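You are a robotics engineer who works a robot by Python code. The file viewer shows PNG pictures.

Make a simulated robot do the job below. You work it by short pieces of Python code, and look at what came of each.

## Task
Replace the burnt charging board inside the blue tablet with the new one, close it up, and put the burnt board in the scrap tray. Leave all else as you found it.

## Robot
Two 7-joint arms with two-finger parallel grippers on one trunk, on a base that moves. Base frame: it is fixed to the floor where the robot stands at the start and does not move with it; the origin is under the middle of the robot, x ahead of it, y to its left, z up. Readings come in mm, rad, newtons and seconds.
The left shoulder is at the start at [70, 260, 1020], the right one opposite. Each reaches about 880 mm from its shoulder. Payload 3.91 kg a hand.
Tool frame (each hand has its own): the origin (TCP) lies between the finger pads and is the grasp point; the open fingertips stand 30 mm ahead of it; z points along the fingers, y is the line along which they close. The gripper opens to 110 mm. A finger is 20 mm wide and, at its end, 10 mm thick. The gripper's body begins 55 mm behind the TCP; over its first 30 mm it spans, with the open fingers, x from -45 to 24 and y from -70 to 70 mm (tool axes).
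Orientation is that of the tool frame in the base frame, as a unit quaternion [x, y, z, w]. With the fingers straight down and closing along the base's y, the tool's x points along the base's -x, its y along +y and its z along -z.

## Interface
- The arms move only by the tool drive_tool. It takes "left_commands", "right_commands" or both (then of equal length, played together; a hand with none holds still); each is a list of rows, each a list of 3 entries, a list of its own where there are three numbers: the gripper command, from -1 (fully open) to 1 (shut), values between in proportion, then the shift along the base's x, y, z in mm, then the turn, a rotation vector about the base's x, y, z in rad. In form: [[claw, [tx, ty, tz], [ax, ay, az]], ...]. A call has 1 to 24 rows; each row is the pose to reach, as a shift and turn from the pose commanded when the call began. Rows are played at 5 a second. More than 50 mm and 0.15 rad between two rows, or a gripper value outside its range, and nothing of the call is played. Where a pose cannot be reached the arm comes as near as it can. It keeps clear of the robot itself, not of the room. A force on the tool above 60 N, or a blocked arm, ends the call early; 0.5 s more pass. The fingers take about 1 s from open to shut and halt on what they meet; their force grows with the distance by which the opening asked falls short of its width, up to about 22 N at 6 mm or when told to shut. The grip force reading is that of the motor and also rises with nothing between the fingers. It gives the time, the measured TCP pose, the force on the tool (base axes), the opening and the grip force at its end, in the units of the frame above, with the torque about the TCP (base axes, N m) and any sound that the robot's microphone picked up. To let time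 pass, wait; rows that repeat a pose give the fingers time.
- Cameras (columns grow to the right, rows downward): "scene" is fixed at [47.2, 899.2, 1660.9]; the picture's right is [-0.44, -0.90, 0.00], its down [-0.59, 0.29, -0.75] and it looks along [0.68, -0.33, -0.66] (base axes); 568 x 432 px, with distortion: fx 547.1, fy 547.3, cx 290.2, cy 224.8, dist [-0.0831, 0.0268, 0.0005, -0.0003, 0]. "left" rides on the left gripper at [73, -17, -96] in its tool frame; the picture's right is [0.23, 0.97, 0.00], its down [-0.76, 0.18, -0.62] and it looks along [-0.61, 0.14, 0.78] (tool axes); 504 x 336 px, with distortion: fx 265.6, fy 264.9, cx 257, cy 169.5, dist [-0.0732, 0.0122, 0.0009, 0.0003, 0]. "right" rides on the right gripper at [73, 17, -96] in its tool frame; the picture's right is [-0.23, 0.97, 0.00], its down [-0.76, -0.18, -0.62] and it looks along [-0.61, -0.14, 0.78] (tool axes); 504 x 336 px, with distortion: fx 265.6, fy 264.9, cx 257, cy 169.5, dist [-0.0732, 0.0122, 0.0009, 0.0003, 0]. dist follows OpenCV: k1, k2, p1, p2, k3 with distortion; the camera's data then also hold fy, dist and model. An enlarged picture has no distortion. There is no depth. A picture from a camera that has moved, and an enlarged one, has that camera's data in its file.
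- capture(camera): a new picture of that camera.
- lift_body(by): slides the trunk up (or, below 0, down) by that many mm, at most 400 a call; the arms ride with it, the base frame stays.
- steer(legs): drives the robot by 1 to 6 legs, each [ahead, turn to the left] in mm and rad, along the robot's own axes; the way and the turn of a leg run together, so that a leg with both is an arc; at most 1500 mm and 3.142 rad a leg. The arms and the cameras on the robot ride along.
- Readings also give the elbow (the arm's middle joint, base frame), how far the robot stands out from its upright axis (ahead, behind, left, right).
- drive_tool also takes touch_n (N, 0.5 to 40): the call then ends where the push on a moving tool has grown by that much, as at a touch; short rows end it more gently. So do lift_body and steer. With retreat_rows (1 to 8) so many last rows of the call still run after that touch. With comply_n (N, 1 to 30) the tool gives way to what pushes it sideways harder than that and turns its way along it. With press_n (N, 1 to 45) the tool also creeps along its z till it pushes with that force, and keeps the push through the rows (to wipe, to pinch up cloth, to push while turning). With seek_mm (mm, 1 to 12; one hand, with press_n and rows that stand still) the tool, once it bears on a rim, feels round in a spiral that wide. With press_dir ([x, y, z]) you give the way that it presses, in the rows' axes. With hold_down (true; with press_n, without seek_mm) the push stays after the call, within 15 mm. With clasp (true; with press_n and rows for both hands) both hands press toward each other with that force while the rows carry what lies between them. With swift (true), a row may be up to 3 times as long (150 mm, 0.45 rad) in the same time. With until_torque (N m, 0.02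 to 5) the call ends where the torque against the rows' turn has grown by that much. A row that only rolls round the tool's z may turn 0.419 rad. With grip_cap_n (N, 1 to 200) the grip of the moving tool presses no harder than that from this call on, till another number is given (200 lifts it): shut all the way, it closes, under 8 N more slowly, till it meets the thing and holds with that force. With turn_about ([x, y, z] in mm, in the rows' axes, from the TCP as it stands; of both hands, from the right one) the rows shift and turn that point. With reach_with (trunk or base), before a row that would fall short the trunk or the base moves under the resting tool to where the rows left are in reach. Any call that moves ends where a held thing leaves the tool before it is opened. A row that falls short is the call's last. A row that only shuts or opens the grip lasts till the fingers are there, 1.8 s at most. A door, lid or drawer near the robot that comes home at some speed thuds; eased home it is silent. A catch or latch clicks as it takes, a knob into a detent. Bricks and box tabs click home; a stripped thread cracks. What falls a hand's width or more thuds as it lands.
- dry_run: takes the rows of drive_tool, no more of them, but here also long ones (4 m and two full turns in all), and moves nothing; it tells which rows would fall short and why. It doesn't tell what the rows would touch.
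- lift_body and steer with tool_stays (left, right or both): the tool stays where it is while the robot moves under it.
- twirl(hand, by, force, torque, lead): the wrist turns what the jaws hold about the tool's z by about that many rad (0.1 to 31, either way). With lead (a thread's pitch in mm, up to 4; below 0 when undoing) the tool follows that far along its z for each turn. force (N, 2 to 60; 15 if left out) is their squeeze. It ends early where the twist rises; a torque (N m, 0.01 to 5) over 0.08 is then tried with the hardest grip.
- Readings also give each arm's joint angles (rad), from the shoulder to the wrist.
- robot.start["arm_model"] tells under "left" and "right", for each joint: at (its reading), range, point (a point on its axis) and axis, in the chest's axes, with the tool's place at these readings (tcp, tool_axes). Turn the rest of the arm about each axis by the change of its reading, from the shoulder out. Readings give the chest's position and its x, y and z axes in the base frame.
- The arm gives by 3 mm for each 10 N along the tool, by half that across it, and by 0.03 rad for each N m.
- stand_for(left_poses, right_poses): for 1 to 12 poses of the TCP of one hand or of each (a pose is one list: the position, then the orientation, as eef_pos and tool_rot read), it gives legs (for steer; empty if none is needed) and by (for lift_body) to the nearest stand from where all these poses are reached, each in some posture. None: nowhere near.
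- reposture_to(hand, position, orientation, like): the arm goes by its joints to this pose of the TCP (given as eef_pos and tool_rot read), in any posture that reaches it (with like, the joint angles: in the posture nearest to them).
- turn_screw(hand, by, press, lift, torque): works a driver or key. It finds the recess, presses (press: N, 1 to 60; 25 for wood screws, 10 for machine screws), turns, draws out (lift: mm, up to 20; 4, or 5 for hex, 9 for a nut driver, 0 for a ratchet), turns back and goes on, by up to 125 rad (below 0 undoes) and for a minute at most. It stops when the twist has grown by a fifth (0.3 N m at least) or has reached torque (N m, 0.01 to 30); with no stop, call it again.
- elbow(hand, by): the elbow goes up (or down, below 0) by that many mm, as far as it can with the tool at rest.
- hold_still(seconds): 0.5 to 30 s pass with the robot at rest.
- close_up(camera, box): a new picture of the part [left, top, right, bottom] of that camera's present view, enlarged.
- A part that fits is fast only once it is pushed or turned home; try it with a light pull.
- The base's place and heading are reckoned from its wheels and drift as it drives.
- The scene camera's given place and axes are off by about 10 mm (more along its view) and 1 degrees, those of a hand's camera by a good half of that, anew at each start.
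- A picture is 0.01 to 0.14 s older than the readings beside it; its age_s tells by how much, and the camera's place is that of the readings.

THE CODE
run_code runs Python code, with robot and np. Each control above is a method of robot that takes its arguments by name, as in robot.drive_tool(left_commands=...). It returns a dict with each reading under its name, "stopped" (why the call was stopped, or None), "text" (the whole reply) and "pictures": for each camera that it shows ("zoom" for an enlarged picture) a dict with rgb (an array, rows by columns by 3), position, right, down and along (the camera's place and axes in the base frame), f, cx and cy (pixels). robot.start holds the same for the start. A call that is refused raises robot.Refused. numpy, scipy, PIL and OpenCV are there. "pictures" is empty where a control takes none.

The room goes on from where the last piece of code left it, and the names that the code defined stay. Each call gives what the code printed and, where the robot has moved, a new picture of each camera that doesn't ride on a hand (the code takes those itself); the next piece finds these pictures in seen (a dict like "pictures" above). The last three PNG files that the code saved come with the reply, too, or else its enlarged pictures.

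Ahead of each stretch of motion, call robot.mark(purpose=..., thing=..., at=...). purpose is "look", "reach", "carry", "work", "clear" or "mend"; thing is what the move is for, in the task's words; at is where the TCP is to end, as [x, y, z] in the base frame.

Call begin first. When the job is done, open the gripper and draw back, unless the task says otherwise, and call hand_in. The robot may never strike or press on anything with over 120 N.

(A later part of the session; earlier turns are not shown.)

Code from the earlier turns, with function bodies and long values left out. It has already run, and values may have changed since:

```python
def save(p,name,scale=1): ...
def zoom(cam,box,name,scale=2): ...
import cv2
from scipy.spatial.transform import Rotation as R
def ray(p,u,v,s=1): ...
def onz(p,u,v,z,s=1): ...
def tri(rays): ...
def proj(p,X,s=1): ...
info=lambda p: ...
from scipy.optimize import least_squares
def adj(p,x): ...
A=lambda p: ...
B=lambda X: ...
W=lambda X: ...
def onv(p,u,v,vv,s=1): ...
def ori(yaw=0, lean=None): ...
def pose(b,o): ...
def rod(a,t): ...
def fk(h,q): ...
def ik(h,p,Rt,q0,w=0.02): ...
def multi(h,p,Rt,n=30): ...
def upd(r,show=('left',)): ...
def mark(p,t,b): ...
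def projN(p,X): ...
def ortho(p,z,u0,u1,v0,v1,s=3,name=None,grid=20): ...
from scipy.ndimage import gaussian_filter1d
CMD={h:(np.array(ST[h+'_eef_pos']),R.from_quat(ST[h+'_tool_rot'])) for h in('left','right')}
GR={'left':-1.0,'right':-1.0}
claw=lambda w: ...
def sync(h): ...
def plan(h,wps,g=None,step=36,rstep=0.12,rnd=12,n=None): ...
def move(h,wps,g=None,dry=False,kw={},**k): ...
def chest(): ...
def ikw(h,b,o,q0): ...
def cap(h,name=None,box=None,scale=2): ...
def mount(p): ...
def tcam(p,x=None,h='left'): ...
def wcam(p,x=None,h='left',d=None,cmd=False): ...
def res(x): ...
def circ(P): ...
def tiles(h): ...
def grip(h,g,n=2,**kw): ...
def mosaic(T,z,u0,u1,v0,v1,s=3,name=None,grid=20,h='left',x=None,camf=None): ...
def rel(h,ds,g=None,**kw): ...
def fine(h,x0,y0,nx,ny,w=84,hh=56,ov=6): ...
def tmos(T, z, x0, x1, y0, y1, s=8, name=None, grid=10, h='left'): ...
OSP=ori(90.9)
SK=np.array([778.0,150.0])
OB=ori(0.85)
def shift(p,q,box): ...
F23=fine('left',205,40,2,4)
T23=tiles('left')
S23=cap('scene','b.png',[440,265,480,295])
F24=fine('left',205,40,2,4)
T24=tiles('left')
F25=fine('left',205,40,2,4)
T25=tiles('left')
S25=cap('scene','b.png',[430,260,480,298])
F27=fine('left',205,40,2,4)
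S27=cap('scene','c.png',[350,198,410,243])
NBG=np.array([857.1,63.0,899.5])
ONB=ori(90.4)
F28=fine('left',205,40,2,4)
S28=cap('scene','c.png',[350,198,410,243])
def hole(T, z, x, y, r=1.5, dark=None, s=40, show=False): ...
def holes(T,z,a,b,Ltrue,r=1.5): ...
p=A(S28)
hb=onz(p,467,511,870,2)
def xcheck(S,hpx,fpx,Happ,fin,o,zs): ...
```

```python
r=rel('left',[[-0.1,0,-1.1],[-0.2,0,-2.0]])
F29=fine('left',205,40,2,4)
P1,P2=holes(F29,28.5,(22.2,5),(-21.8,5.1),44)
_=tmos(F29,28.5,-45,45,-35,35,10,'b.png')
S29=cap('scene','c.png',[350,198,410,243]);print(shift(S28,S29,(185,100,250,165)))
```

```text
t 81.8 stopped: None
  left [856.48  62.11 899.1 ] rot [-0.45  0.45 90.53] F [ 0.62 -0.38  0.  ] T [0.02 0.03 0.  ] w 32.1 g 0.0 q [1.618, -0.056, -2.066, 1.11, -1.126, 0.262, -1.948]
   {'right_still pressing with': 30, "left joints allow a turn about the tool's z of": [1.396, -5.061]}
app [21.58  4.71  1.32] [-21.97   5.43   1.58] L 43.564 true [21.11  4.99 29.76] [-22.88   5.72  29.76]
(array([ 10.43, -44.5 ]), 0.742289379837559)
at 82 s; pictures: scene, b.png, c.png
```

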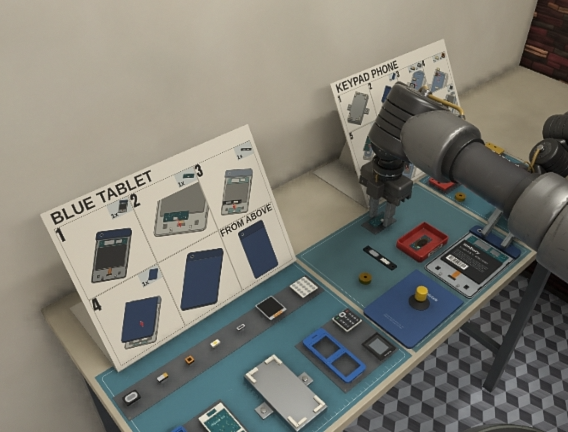

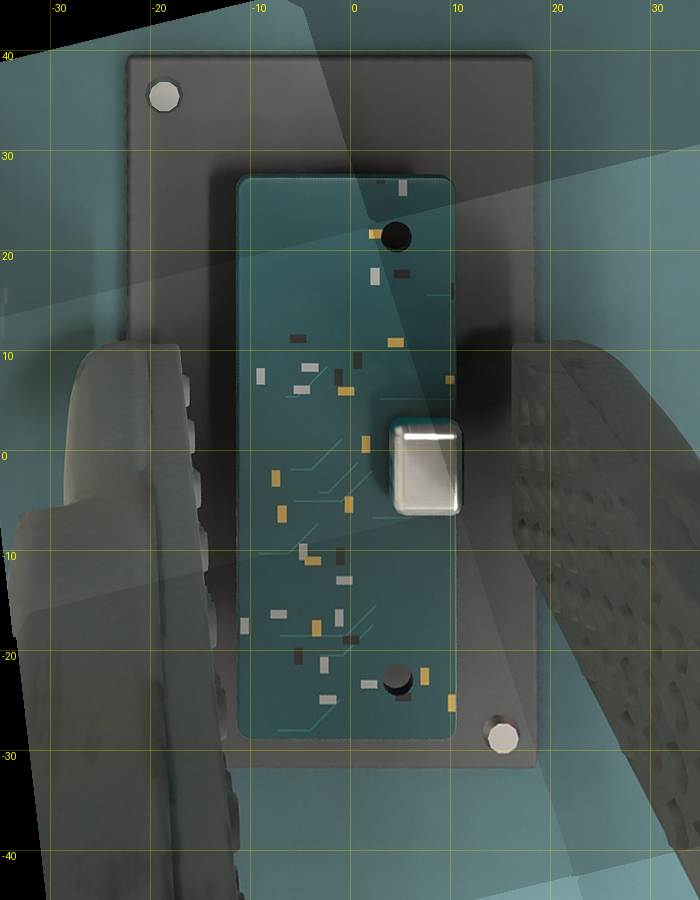

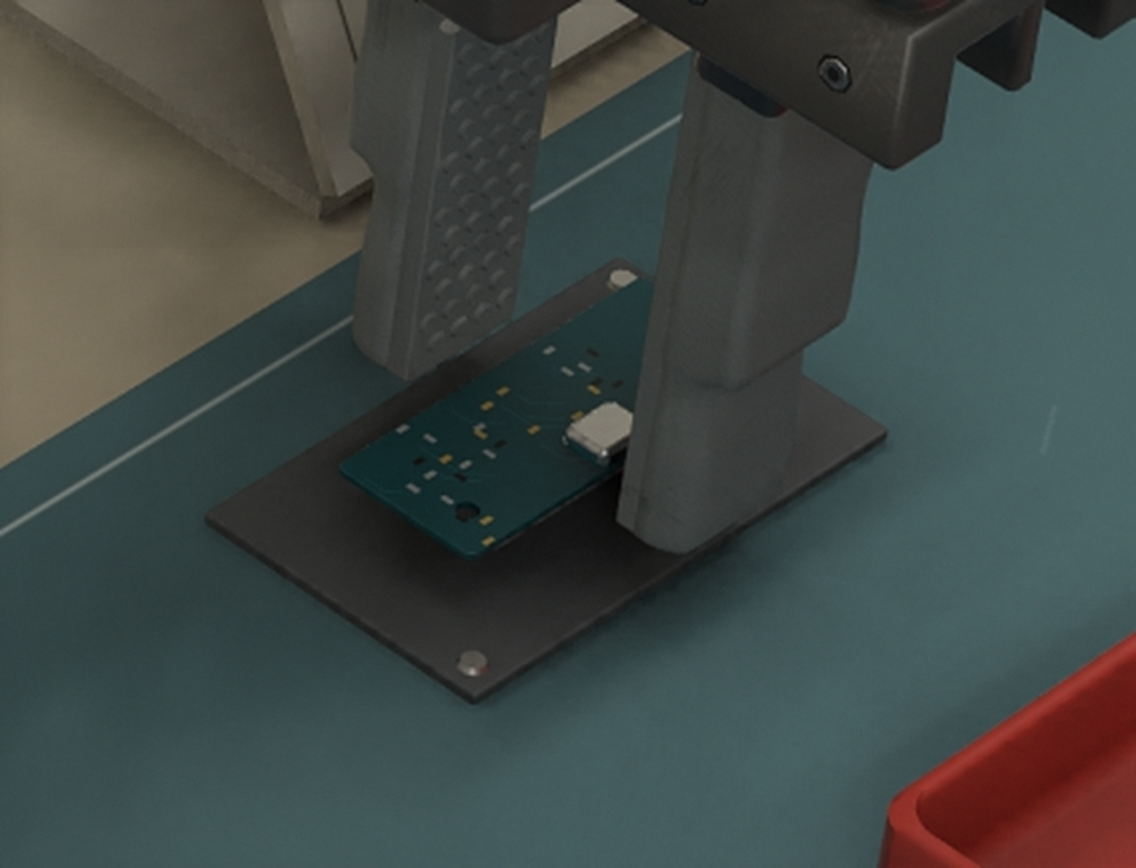

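```python
P1,P2=holes(F29,28.5,(21.3,4.6),(-22.95,4.8),44)
r=upd(robot.drive_tool(left_commands=[[1,[0,0,0.4],[0,0,0]]]*2));GR['left']=1;CMD['left']=(CMD['left'][0]+[0,0,0.4],CMD['left'][1])
F30=fine('left',205,40,2,4)
_=tmos(F30,28.5,-45,45,-35,35,10,'b.png')
S30=cap('scene','c.png',[350,198,410,243])
```

```text
app [21.33  4.59  1.54] [-22.93   4.73   1.56] L 44.266 true [21.62  4.43 27.75] [-22.38   4.56  27.75]
t 82.5 stopped: None
  left [856.57  62.4  899.1 ] rot [-0.58  0.47 90.53] F [-0.95 -0.04 -0.1 ] T [-0.03  0.01 -0.01] w 21.2 g 22.4 q [1.618, -0.054, -2.066, 1.112, -1.126, 0.258, -1.946]
   {'right_still pressing with': 30, "left joints allow a turn about the tool's z of": [1.396, -5.061]}
at 83 s; pictures: scene, b.png, c.png
```

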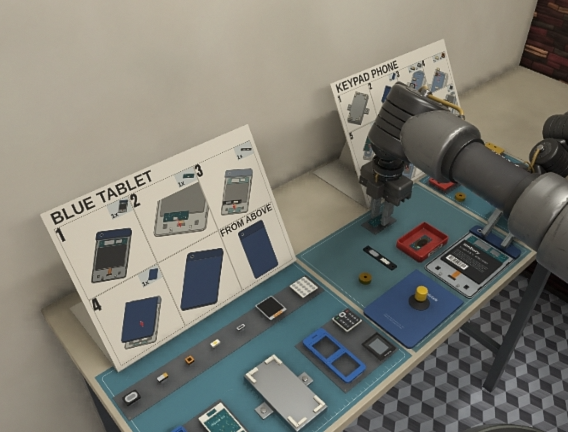

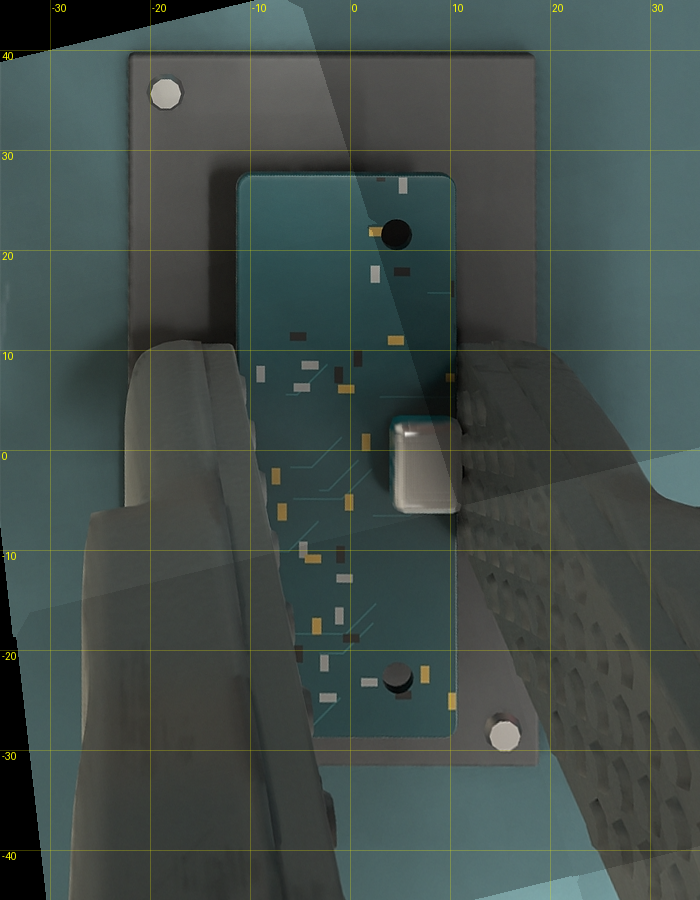

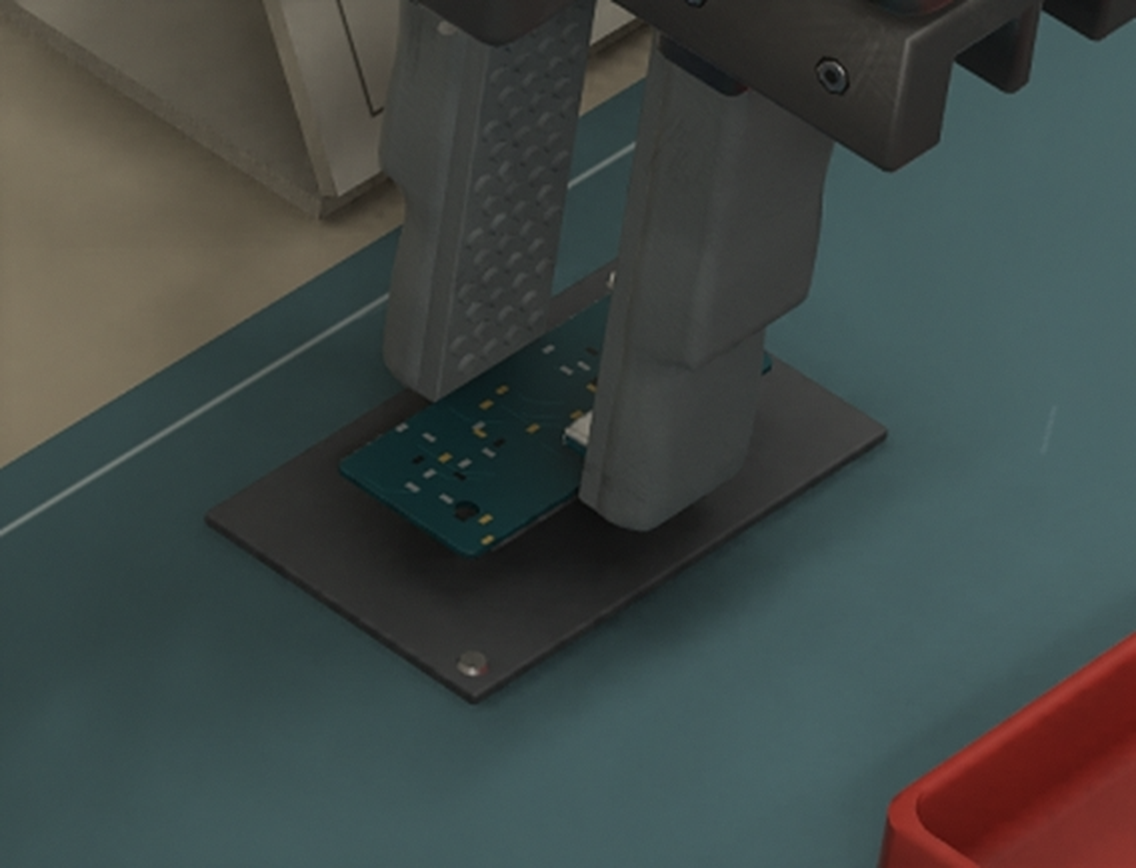

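```python
holes(F30,28.5,(21.55,4.6),(-22.7,4.8),44)
mark('carry','new charging board',[639.6,86.7,893])
move('left',[([856,63,925],ONB),([660,85,925],ori(3)),([639.6,86.7,908],OB),([639.6,86.7,899],OB)],step=24,rstep=0.125,rnd=4)
F31=fine('left',205,40,2,4);T31=tiles('left')
_=tmos(F31,28.5,-50,50,-40,35,10,'a.png')
S31=cap('scene','b.png',[430,260,480,298])
def normg(p):
    g=cv2.cvtColor(p['rgb'],cv2.COLOR_RGB2GRAY).astype('f4');g=np.log(cv2.GaussianBlur(g,(0,0),1.0)+12);g=g-cv2.GaussianBlur(g,(0,0),12)
    return np.clip(128+110*g,0,255).astype('u1')
def relpose(Tr,Tc,z,ok,x0=None,h='left',name=None):
    # world points at tool depth z in the reference -> their motion in the tool frame (about the point [0,0,z])
    x=np.zeros(6) if x0 is None else np.array(x0,float);c0=np.array([0,0,z])
    tf=lambda X,x:R.from_rotvec(x[3:]).apply(X-c0)+c0+x[:3]
    for it in range(2):
        D=[]
        for a,b in zip(Tr,Tc):
            qa,qb=tcam(a,None,h),tcam(b,None,h);ga,gb=normg(a),normg(b)
            pts=cv2.goodFeaturesToTrack(ga,150,0.03,8,blockSize=7)
            if pts is None: continue
            ev=cv2.cornerMinEigenVal(ga,7);pts=pts[:,0];pts=pts[ev[pts[:,1].astype(int),pts[:,0].astype(int)]>0.0006]
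            if not len(pts): continue
            X=np.array([onz(qa,*p_,z) for p_ in pts]);k=np.array([ok(*X_[:2]) for X_ in X])&(pts.min(1)>12)&(pts[:,0]<ga.shape[1]-12)&(pts[:,1]<ga.shape[0]-12)
            if k.sum()==0: continue
            pts,X=pts[k],X[k];g0=np.stack(projN(qb,tf(X,x)),1).astype('f4')
            n,st,_=cv2.calcOpticalFlowPyrLK(ga,gb,pts,g0.copy(),winSize=(21,21),maxLevel=3 if it==0 else 1,flags=cv2.OPTFLOW_USE_INITIAL_FLOW)
            k=(st[:,0]==1)&(n.min(1)>12)&(n[:,0]<ga.shape[1]-12)&(n[:,1]<ga.shape[0]-12)
            if k.sum(): D.append((qb,X[k],n[k]))
        f=lambda x:np.concatenate([(np.stack(projN(q,tf(X,x)),1)-n).ravel()*750/q['f'] for q,X,n in D])
        for fs in(3,0.4): x=least_squares(f,x,loss='cauchy',f_scale=fs,x_scale=[1,1,1,.01,.01,.01]).x
    e=np.linalg.norm(f(x).reshape(-1,2),axis=1);print('n',len(e),'inl',(e<0.8).sum(),'med',np.median(e).round(2),'t',x[:3],'deg',np.degrees(x[3:]));return x
okb=lambda x,y:(x>-62) and (y<-34 or x>32 or (x>13 and y<-13)) and y<20
for nm,(a,b) in {'25->31':(T25+F25,T31+F31)}.items(): x31=relpose(a,b,32,okb)
x25=relpose(T24+F24,T25+F25,27,okb,[0,0,5,0,0,0]); x23=relpose(T24+F24,T23+F23,27,okb)
```

```text
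app [21.56  4.61  1.54] [-22.73   4.74   1.56] L 44.295 true [21.88  4.43 27.66] [-22.12   4.55  27.66]
t 86.3 stopped: None
  left [639.7   86.57 899.9 ] rot [0.05 0.34 1.18] F [-0.15  0.56  0.3 ] T [-0.01  0.02 -0.01] w 21.2 g 21.7 q [1.744, 0.04, -2.145, 2.107, -0.991, -0.115, -2.744]
   {'right_still pressing with': 30, "left joints allow a turn about the tool's z of": [0.175, -5.76]}
n 321 inl 318 med 0.09 t [-2.81  0.81  0.07] deg [-0.14  0.2  -0.08]
n 320 inl 320 med 0.11 t [ 0.24 -0.88  5.39] deg [0.03 0.05 0.03]
n 330 inl 329 med 0.04 t [-0.16  0.29 -0.76] deg [-0.34  0.26 -0.  ]
at 86 s; pictures: scene, a.png, b.png
```

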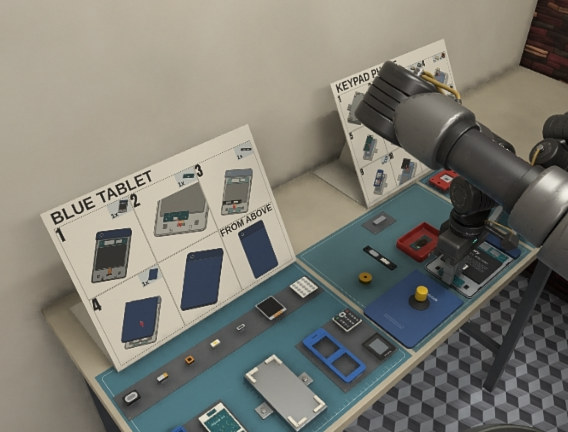

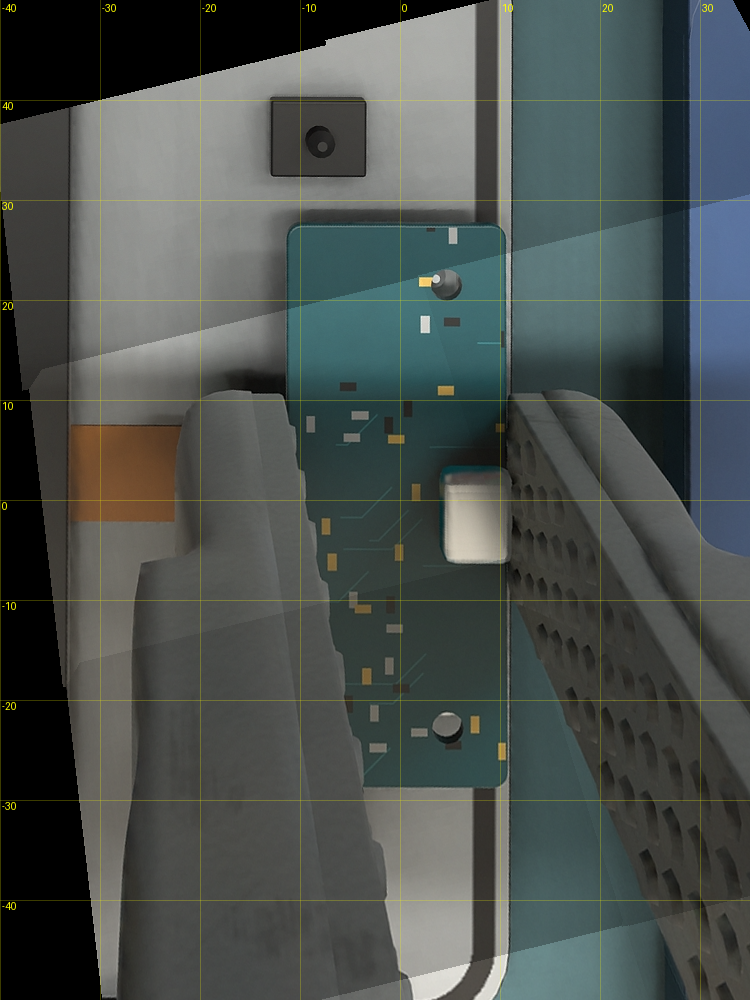

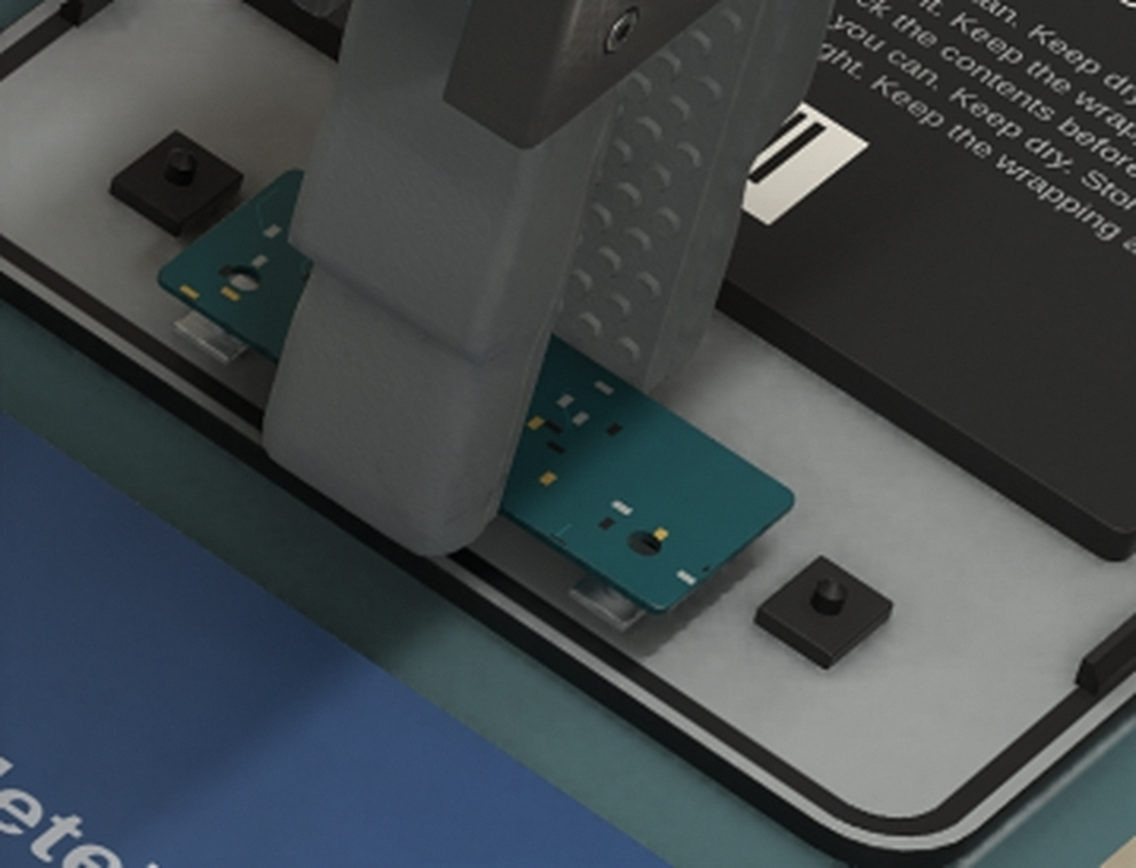

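```python
def tfp(X,x,z,inv=False):
    c0=np.array([0,0,z]);r_=R.from_rotvec(x[3:]);X=np.array(X,float)
    return r_.inv().apply(X-c0-x[:3])+c0 if inv else r_.apply(X-c0)+c0+x[:3]
PIN24=tfp(holes(F23,28.0,(23.1,4.8),(-20.9,4.7),44),x23,27,True);print(PIN24)
HN=np.array(holes(F31,28.5,(21.55,4.6),(-22.7,4.8),44))
err=tfp(tfp(PIN24,x25,27),x31,32)-HN;print(err)
d=B(OB.apply(err.mean(0)));print(d)
r=rel('left',[[d[0]*.6,d[1]*.6,-1.0],[d[0],d[1],-2.3],[d[0],d[1],-3.4]])
F32=fine('left',205,40,2,4);T32=tiles('left')
x32=relpose(T24+F24,T32+F32,27,okb,[-1.5,0,2,0,0,0]);print(tfp(PIN24,x32,27)-HN)
_=tmos(F32,28.5,-50,50,-40,35,10,'a.png')
S32=cap('scene','b.png',[430,260,480,298])
```

```text
app [23.15  4.72  1.44] [-20.94   4.55   1.49] L 44.092 true [23.24  4.66 27.74] [-20.76   4.5   27.74]
[[ 23.39   4.36  28.63]
 [-20.61   4.19  28.43]]
app [21.54  4.61  1.55] [-22.75   4.75   1.55] L 44.297 true [21.86  4.43 27.66] [-22.14   4.56  27.66]
[[-1.03 -0.16  6.32]
 [-1.03 -0.41  6.32]]
[ 1.03 -0.27 -6.32]
t 87.2 stopped: None
  left [640.82  85.74 896.4 ] rot [0.05 0.34 1.18] F [ 0.62 -0.38 -0.4 ] T [ 0.02 -0.02 -0.01] w 21.2 g 21.6 q [1.737, 0.04, -2.149, 2.1, -0.99, -0.119, -2.749]
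   {'right_still pressing with': 30, "left joints allow a turn about the tool's z of": [0.175, -5.76]}
n 335 inl 332 med 0.11 t [-1.71 -0.27  2.72] deg [-0.15  0.23 -0.03]
[[-0.16 -0.35  3.58]
 [-0.16 -0.63  3.57]]
at 87 s; pictures: scene, a.png, b.png
```

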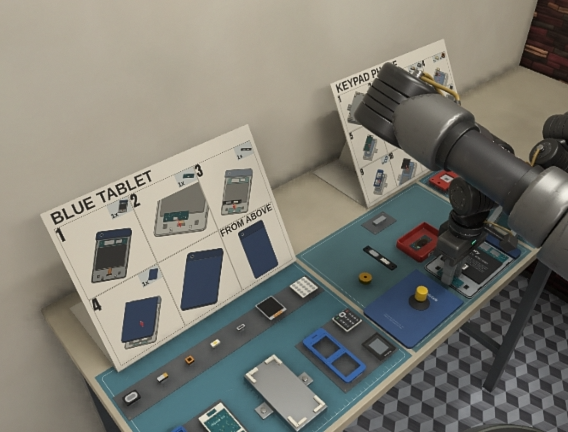

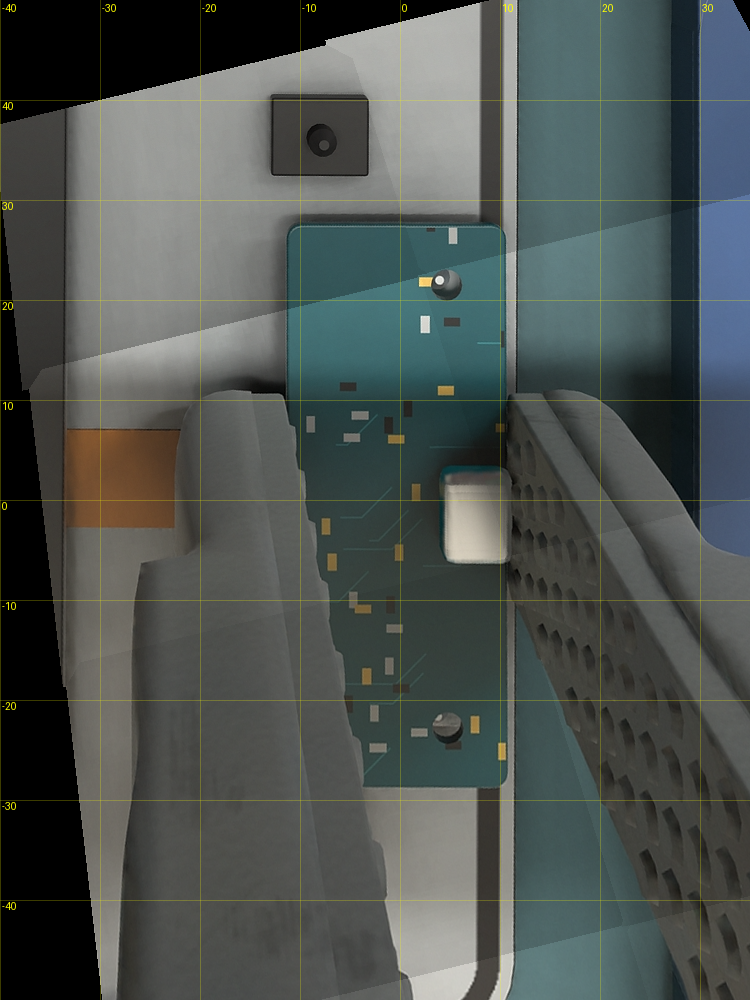

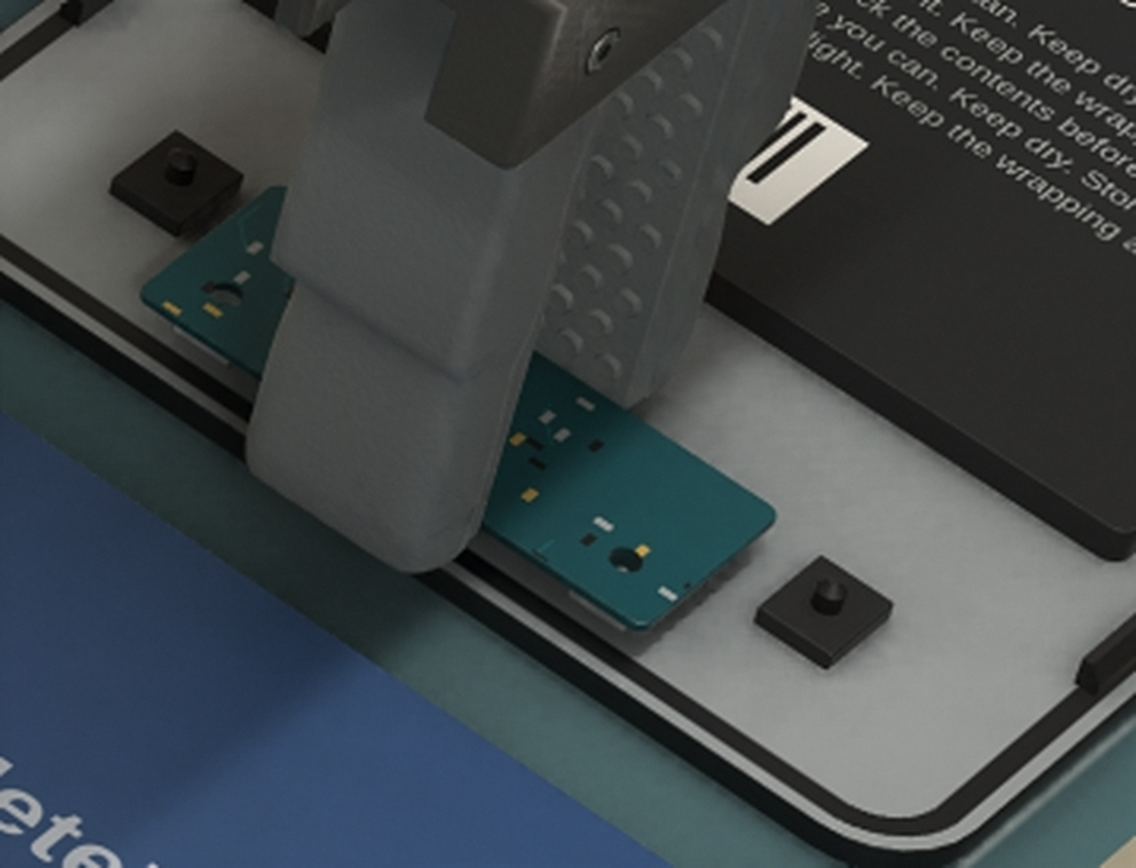

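```python
mark('work','new charging board (press it home)',[641,86.2,892.5])
r=rel('left',[[0.35,-0.35,z] for z in(-0.6,-1.4,-2.2,-3.0,-3.8,-4.6,-5.4,-6.0)])
F33=fine('left',205,40,2,4);T33=tiles('left')
x33=relpose(T24+F24,T33+F33,27,okb,[-1.5,0,-0.5,0,0,0]);print(tfp(PIN24,x33,27)-HN)
_=tmos(F33,28.5,-50,50,-40,35,10,'a.png')
S33=cap('scene','b.png',[440,265,480,295])
```

```text
t 88.9 stopped: None
  left [640.83  85.42 893.4 ] rot [-0.05  0.47  1.07] F [-4.36  1.12 10.2 ] T [0.04 0.17 0.  ] w 21.2 g 22.0 q [1.728, 0.042, -2.152, 2.086, -0.986, -0.119, -2.763]
   {'right_still pressing with': 30, "left joints allow a turn about the tool's z of": [0.175, -5.76], 'heard': 'snap'}
n 329 inl 326 med 0.06 t [-1.64  0.25 -0.57] deg [-0.22 -0.02  0.01]
[[-0.1   0.18  0.39]
 [-0.1  -0.12  0.18]]
at 89 s; pictures: scene, a.png, b.png
```

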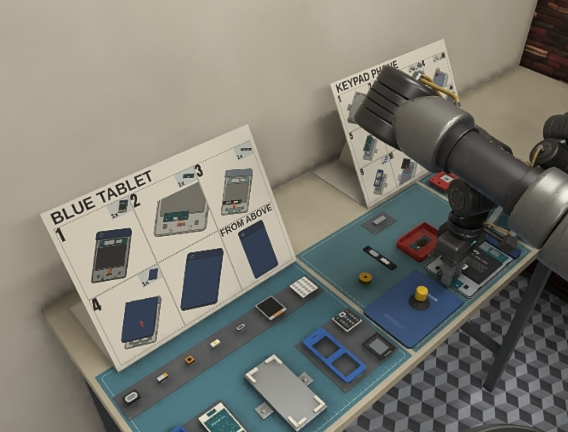

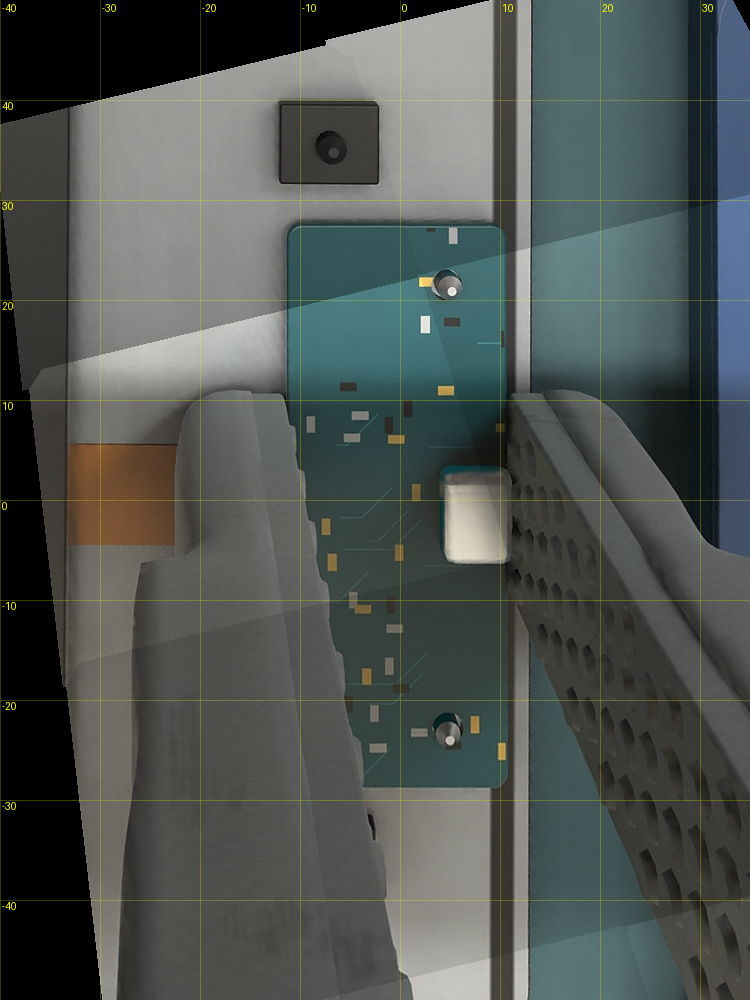

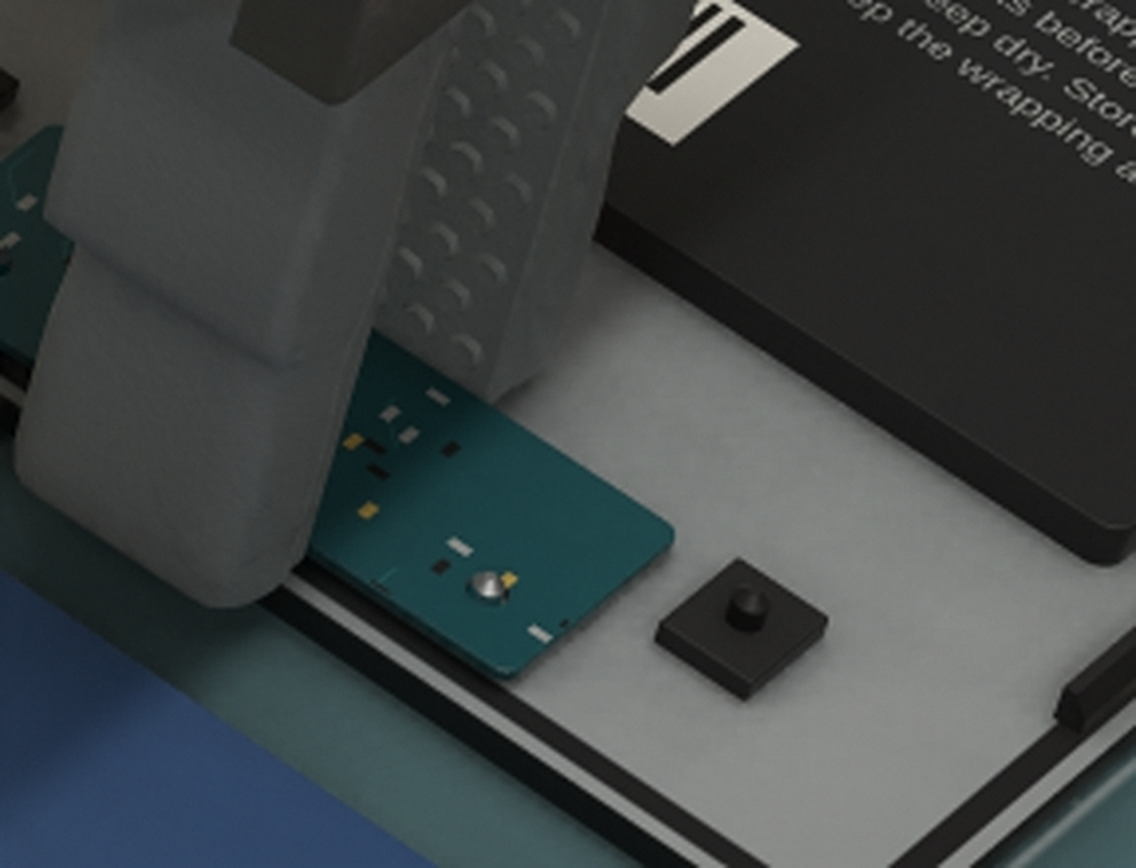

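```python
r=rel('left',[[-0.1,0,1.0],[-0.2,0,1.9],[-0.25,0,2.6],[-0.25,0,2.9],[-0.25,0,2.9],[-0.25,0,2.9]])
F34=fine('left',205,40,2,4);T34=tiles('left')
x34=relpose(T24+F24,T34+F34,27,okb,[-1.5,0,-0.5,0,0,0]);print(tfp(PIN24,x34,27)-HN)
S34=cap('scene','b.png',[440,265,480,295])
```

```text
t 90.2 stopped: None
  left [640.9  85.3 893.5] rot [0.06 0.45 1.07] F [-2.37  1.19  0.9 ] T [-0.01  0.1  -0.01] w 21.2 g 22.1 q [1.728, 0.04, -2.152, 2.087, -0.988, -0.119, -2.759]
   {'left_mean force': [-2.56, 0.44, 0.68], 'right_mean force': [-0.29, -0.26, 29.32], 'right_still pressing with': 30, "left joints allow a turn about the tool's z of": [0.175, -5.76]}
n 329 inl 326 med 0.05 t [-1.64  0.25 -0.57] deg [-0.13  0.01  0.04]
[[-0.11  0.2   0.39]
 [-0.11 -0.13  0.2 ]]
at 90 s; pictures: scene, b.png
```

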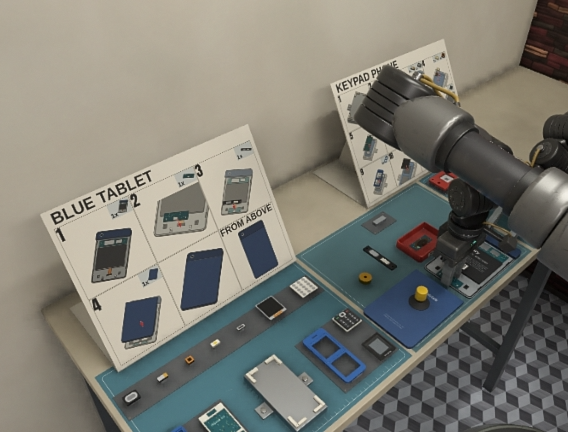

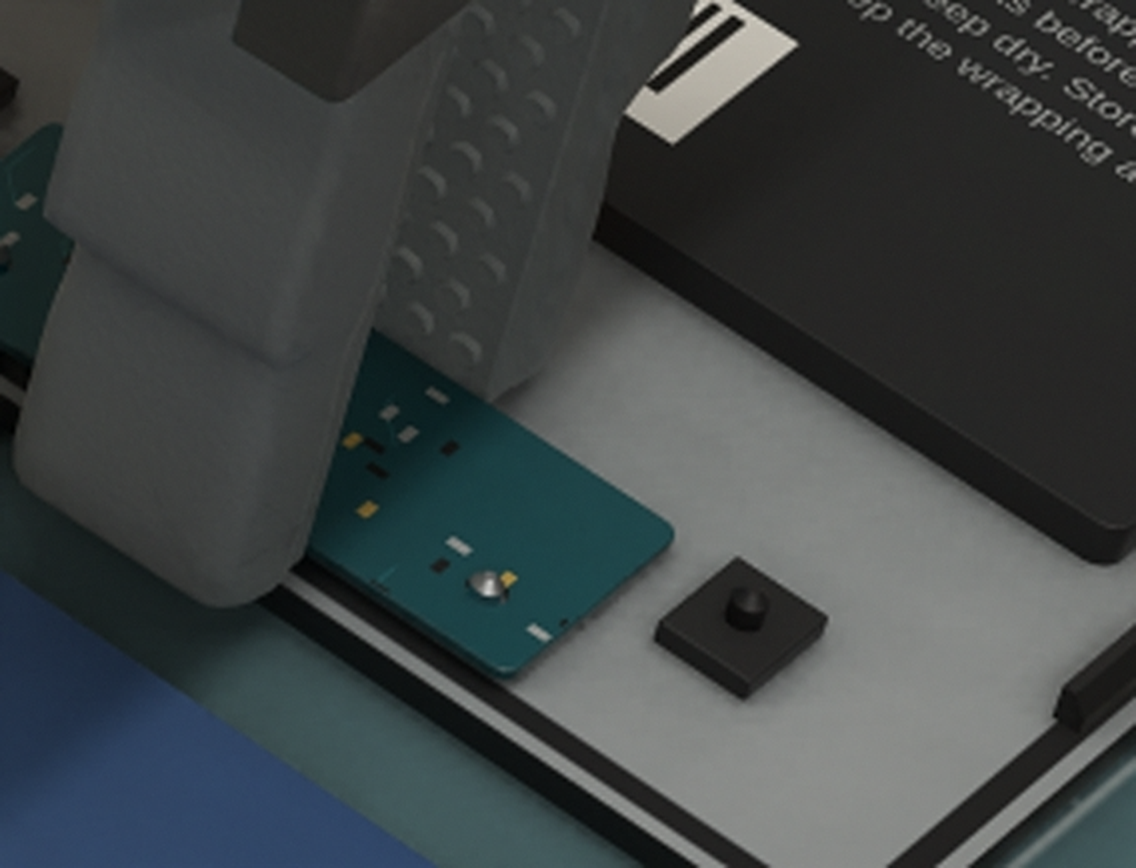

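```python
r=rel('left',[[-0.3,0,0.35],[-0.35,0,0.65],[-0.35,0,0.65],[-0.35,0,0.65]])
F35=fine('left',205,40,2,4);T35=tiles('left')
x35=relpose(T24+F24,T35+F35,27,okb,[-1.5,0,-0.5,0,0,0]);print(tfp(PIN24,x35,27)-HN)
```

```text
t 91.1 stopped: None
  left [641.12  85.34 893.5 ] rot [0.06 0.45 1.07] F [-1.8   1.34 -2.2 ] T [ 0.03  0.12 -0.03] w 21.2 g 22.1 q [1.728, 0.04, -2.152, 2.087, -0.988, -0.119, -2.759]
   {'left_mean force': [-2.25, 0.82, -2.03], 'right_mean force': [0.14, -0.48, 29.09], 'right_still pressing with': 30, "left joints allow a turn about the tool's z of": [0.175, -5.76]}
n 329 inl 326 med 0.05 t [-1.64  0.25 -0.57] deg [-0.14  0.01  0.07]
[[-0.11  0.21  0.39]
 [-0.11 -0.14  0.2 ]]
at 91 s; pictures: scene, 515_zoom.png, 516_zoom.png, 517_zoom.png
```

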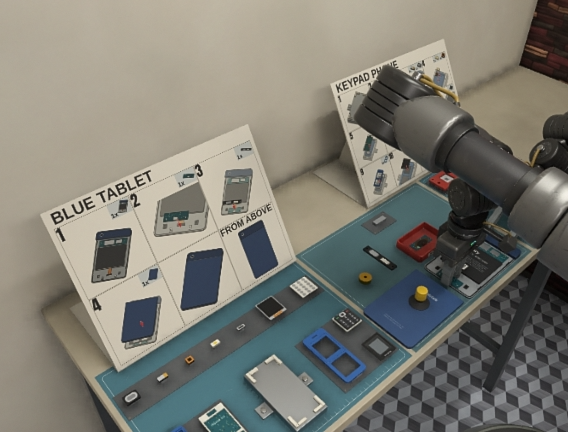

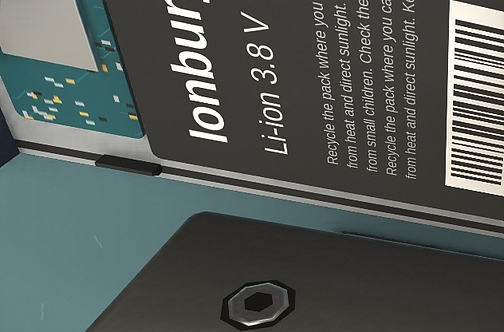

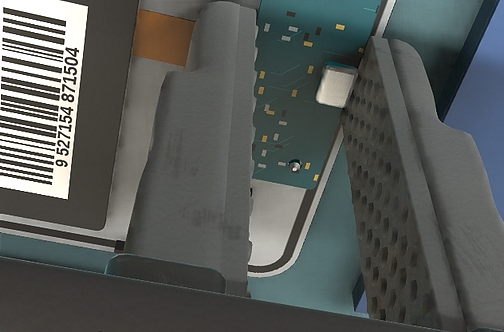

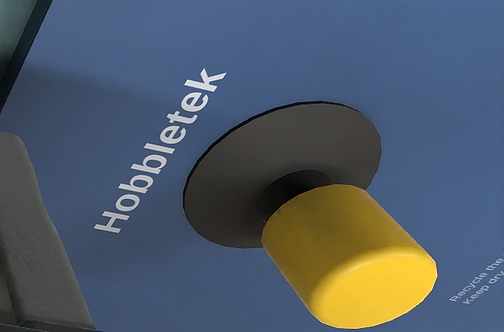

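```python
mark('clear','new charging board',[641,86,915])
dd=list(map(float,W([-0.4,0.1,-0.35])))
r=upd(robot.drive_tool(left_commands=[[1,dd,[0,0,0]],[claw(30),dd,[0,0,0]]]));GR['left']=claw(30);CMD['left']=(CMD['left'][0]+dd,CMD['left'][1])
F36=fine('left',205,40,2,4);_=tmos(F36,28.5,-50,50,-40,35,10,'a.png')
print(B(CMD['left'][0]))
mark('reach','speaker bar',[*SK,890])
rows,end,_=plan('left',[([641,86,920],OB),([762,142,920],ori(84)),([778.5,149.8,898],OSP)],step=26,rstep=0.13,rnd=4)
k=[i for i,r_ in enumerate(rows) if r_[1][2]>20][0]
for r_ in rows[k+1:]: r_[0]=claw(92)
r=upd(robot.drive_tool(left_commands=rows));GR['left']=claw(92);CMD['left']=end
F37=fine('left',170,80,3,2)
_=tmos(F37,35.5,-25,25,-62,62,10,'b.png')
S37=cap('scene','c.png',[430,260,480,298])
```

```text
t 91.8 stopped: None
  left [641.6   85.21 895.5 ] rot [0.06 0.45 1.07] F [-0.29  0.08  0.3 ] T [ 0.03 -0.02  0.06] w 29.9 g 0.0 q [1.73, 0.042, -2.15, 2.089, -0.99, -0.119, -2.759]
   {'right_still pressing with': 30, "left joints allow a turn about the tool's z of": [0.175, -5.76], 'heard': 'pop'}
[639.98  86.18 892.8 ]
t 95.4 stopped: None
  left [777.74 150.66 899.9 ] rot [-0.6   0.34 91.11] F [ 0.08  0.29 -0.4 ] T [-0.02  0.01  0.  ] w 91.8 g 0.1 q [1.684, 0.251, -2.08, 1.684, -1.07, 0.059, -1.73]
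   {'right_still pressing with': 30, "left joints allow a turn about the tool's z of": [1.396, -4.712], 'heard': 'snap'}
at 95 s; pictures: scene, a.png, b.png, c.png
```

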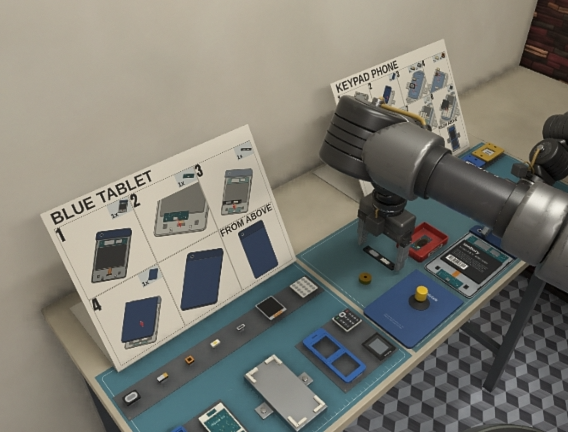

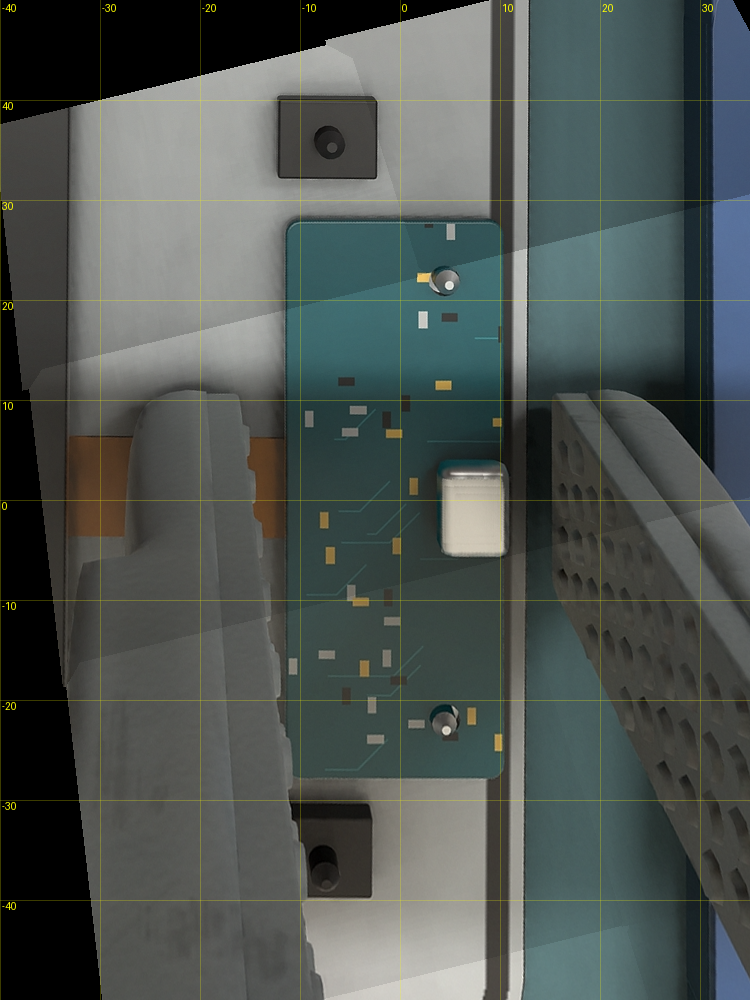

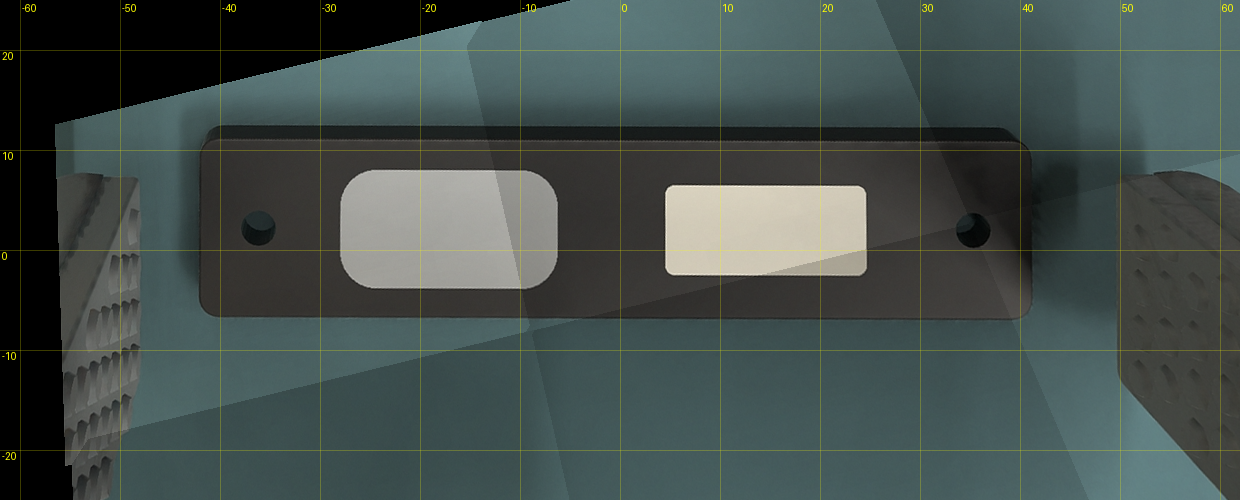

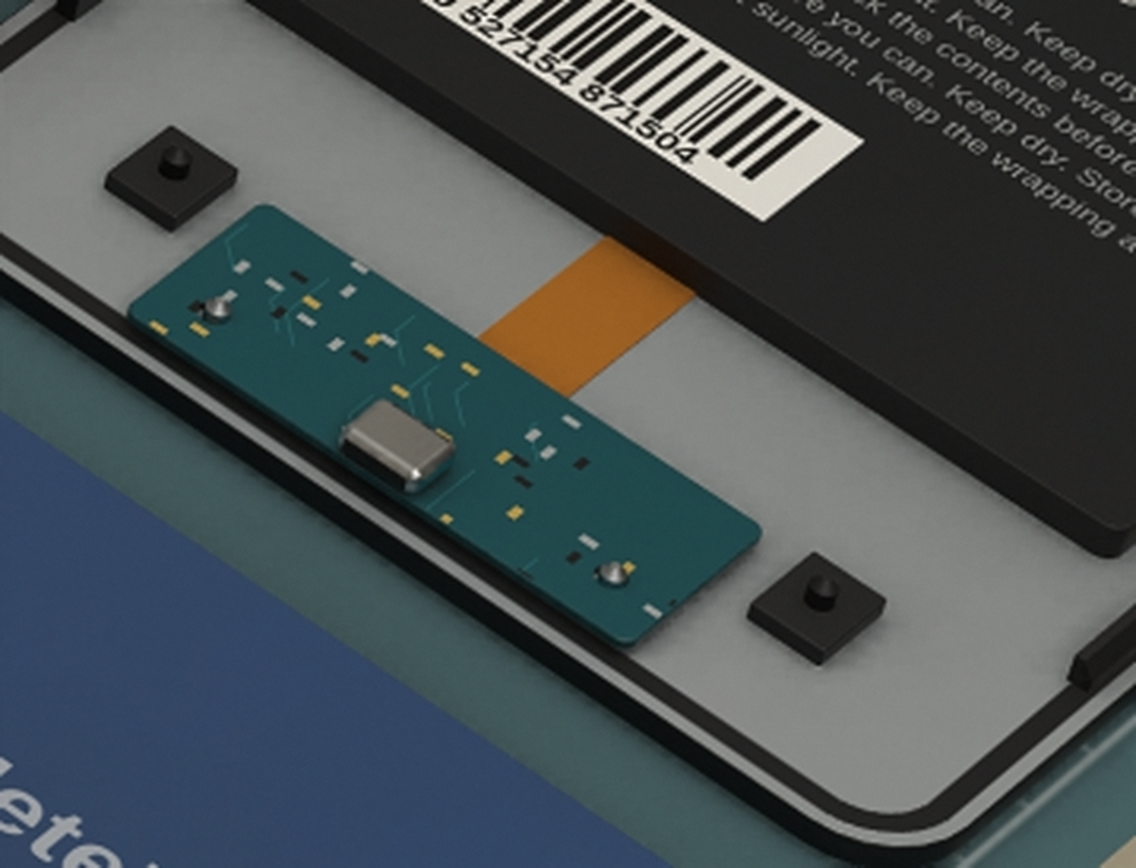

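```python
SPH=(B(CMD['left'][0]),CMD['left'][1])
mark('mend','new charging board (press it home again)',[641,86.1,894])
rows,end,_=plan('left',[([776,148,917],OSP),([655,92,917],OSP),([641,86.1,901],OSP)],g=claw(14),step=28,rnd=4)
rows[0][0]=claw(92)
r=upd(robot.drive_tool(left_commands=rows));GR['left']=claw(14);CMD['left']=end
F38=fine('left',170,80,3,2);T38=tiles('left')
_=tmos(F38,37,-25,25,-62,62,10,'b.png')
S38=cap('scene','c.png',[430,260,480,298])
```

```text
t 97.6 stopped: None
  left [640.15  87.07 901.8 ] rot [-0.61  0.21 91.11] F [-0.36 -0.52 -0.6 ] T [-0.03 -0.01  0.01] w 14.4 g 0.0 q [1.66, 0.096, -2.014, 2.108, -1.143, -0.145, -1.189]
   {'right_still pressing with': 30, "left joints allow a turn about the tool's z of": [1.745, -4.189]}
at 98 s; pictures: scene, b.png, c.png
```

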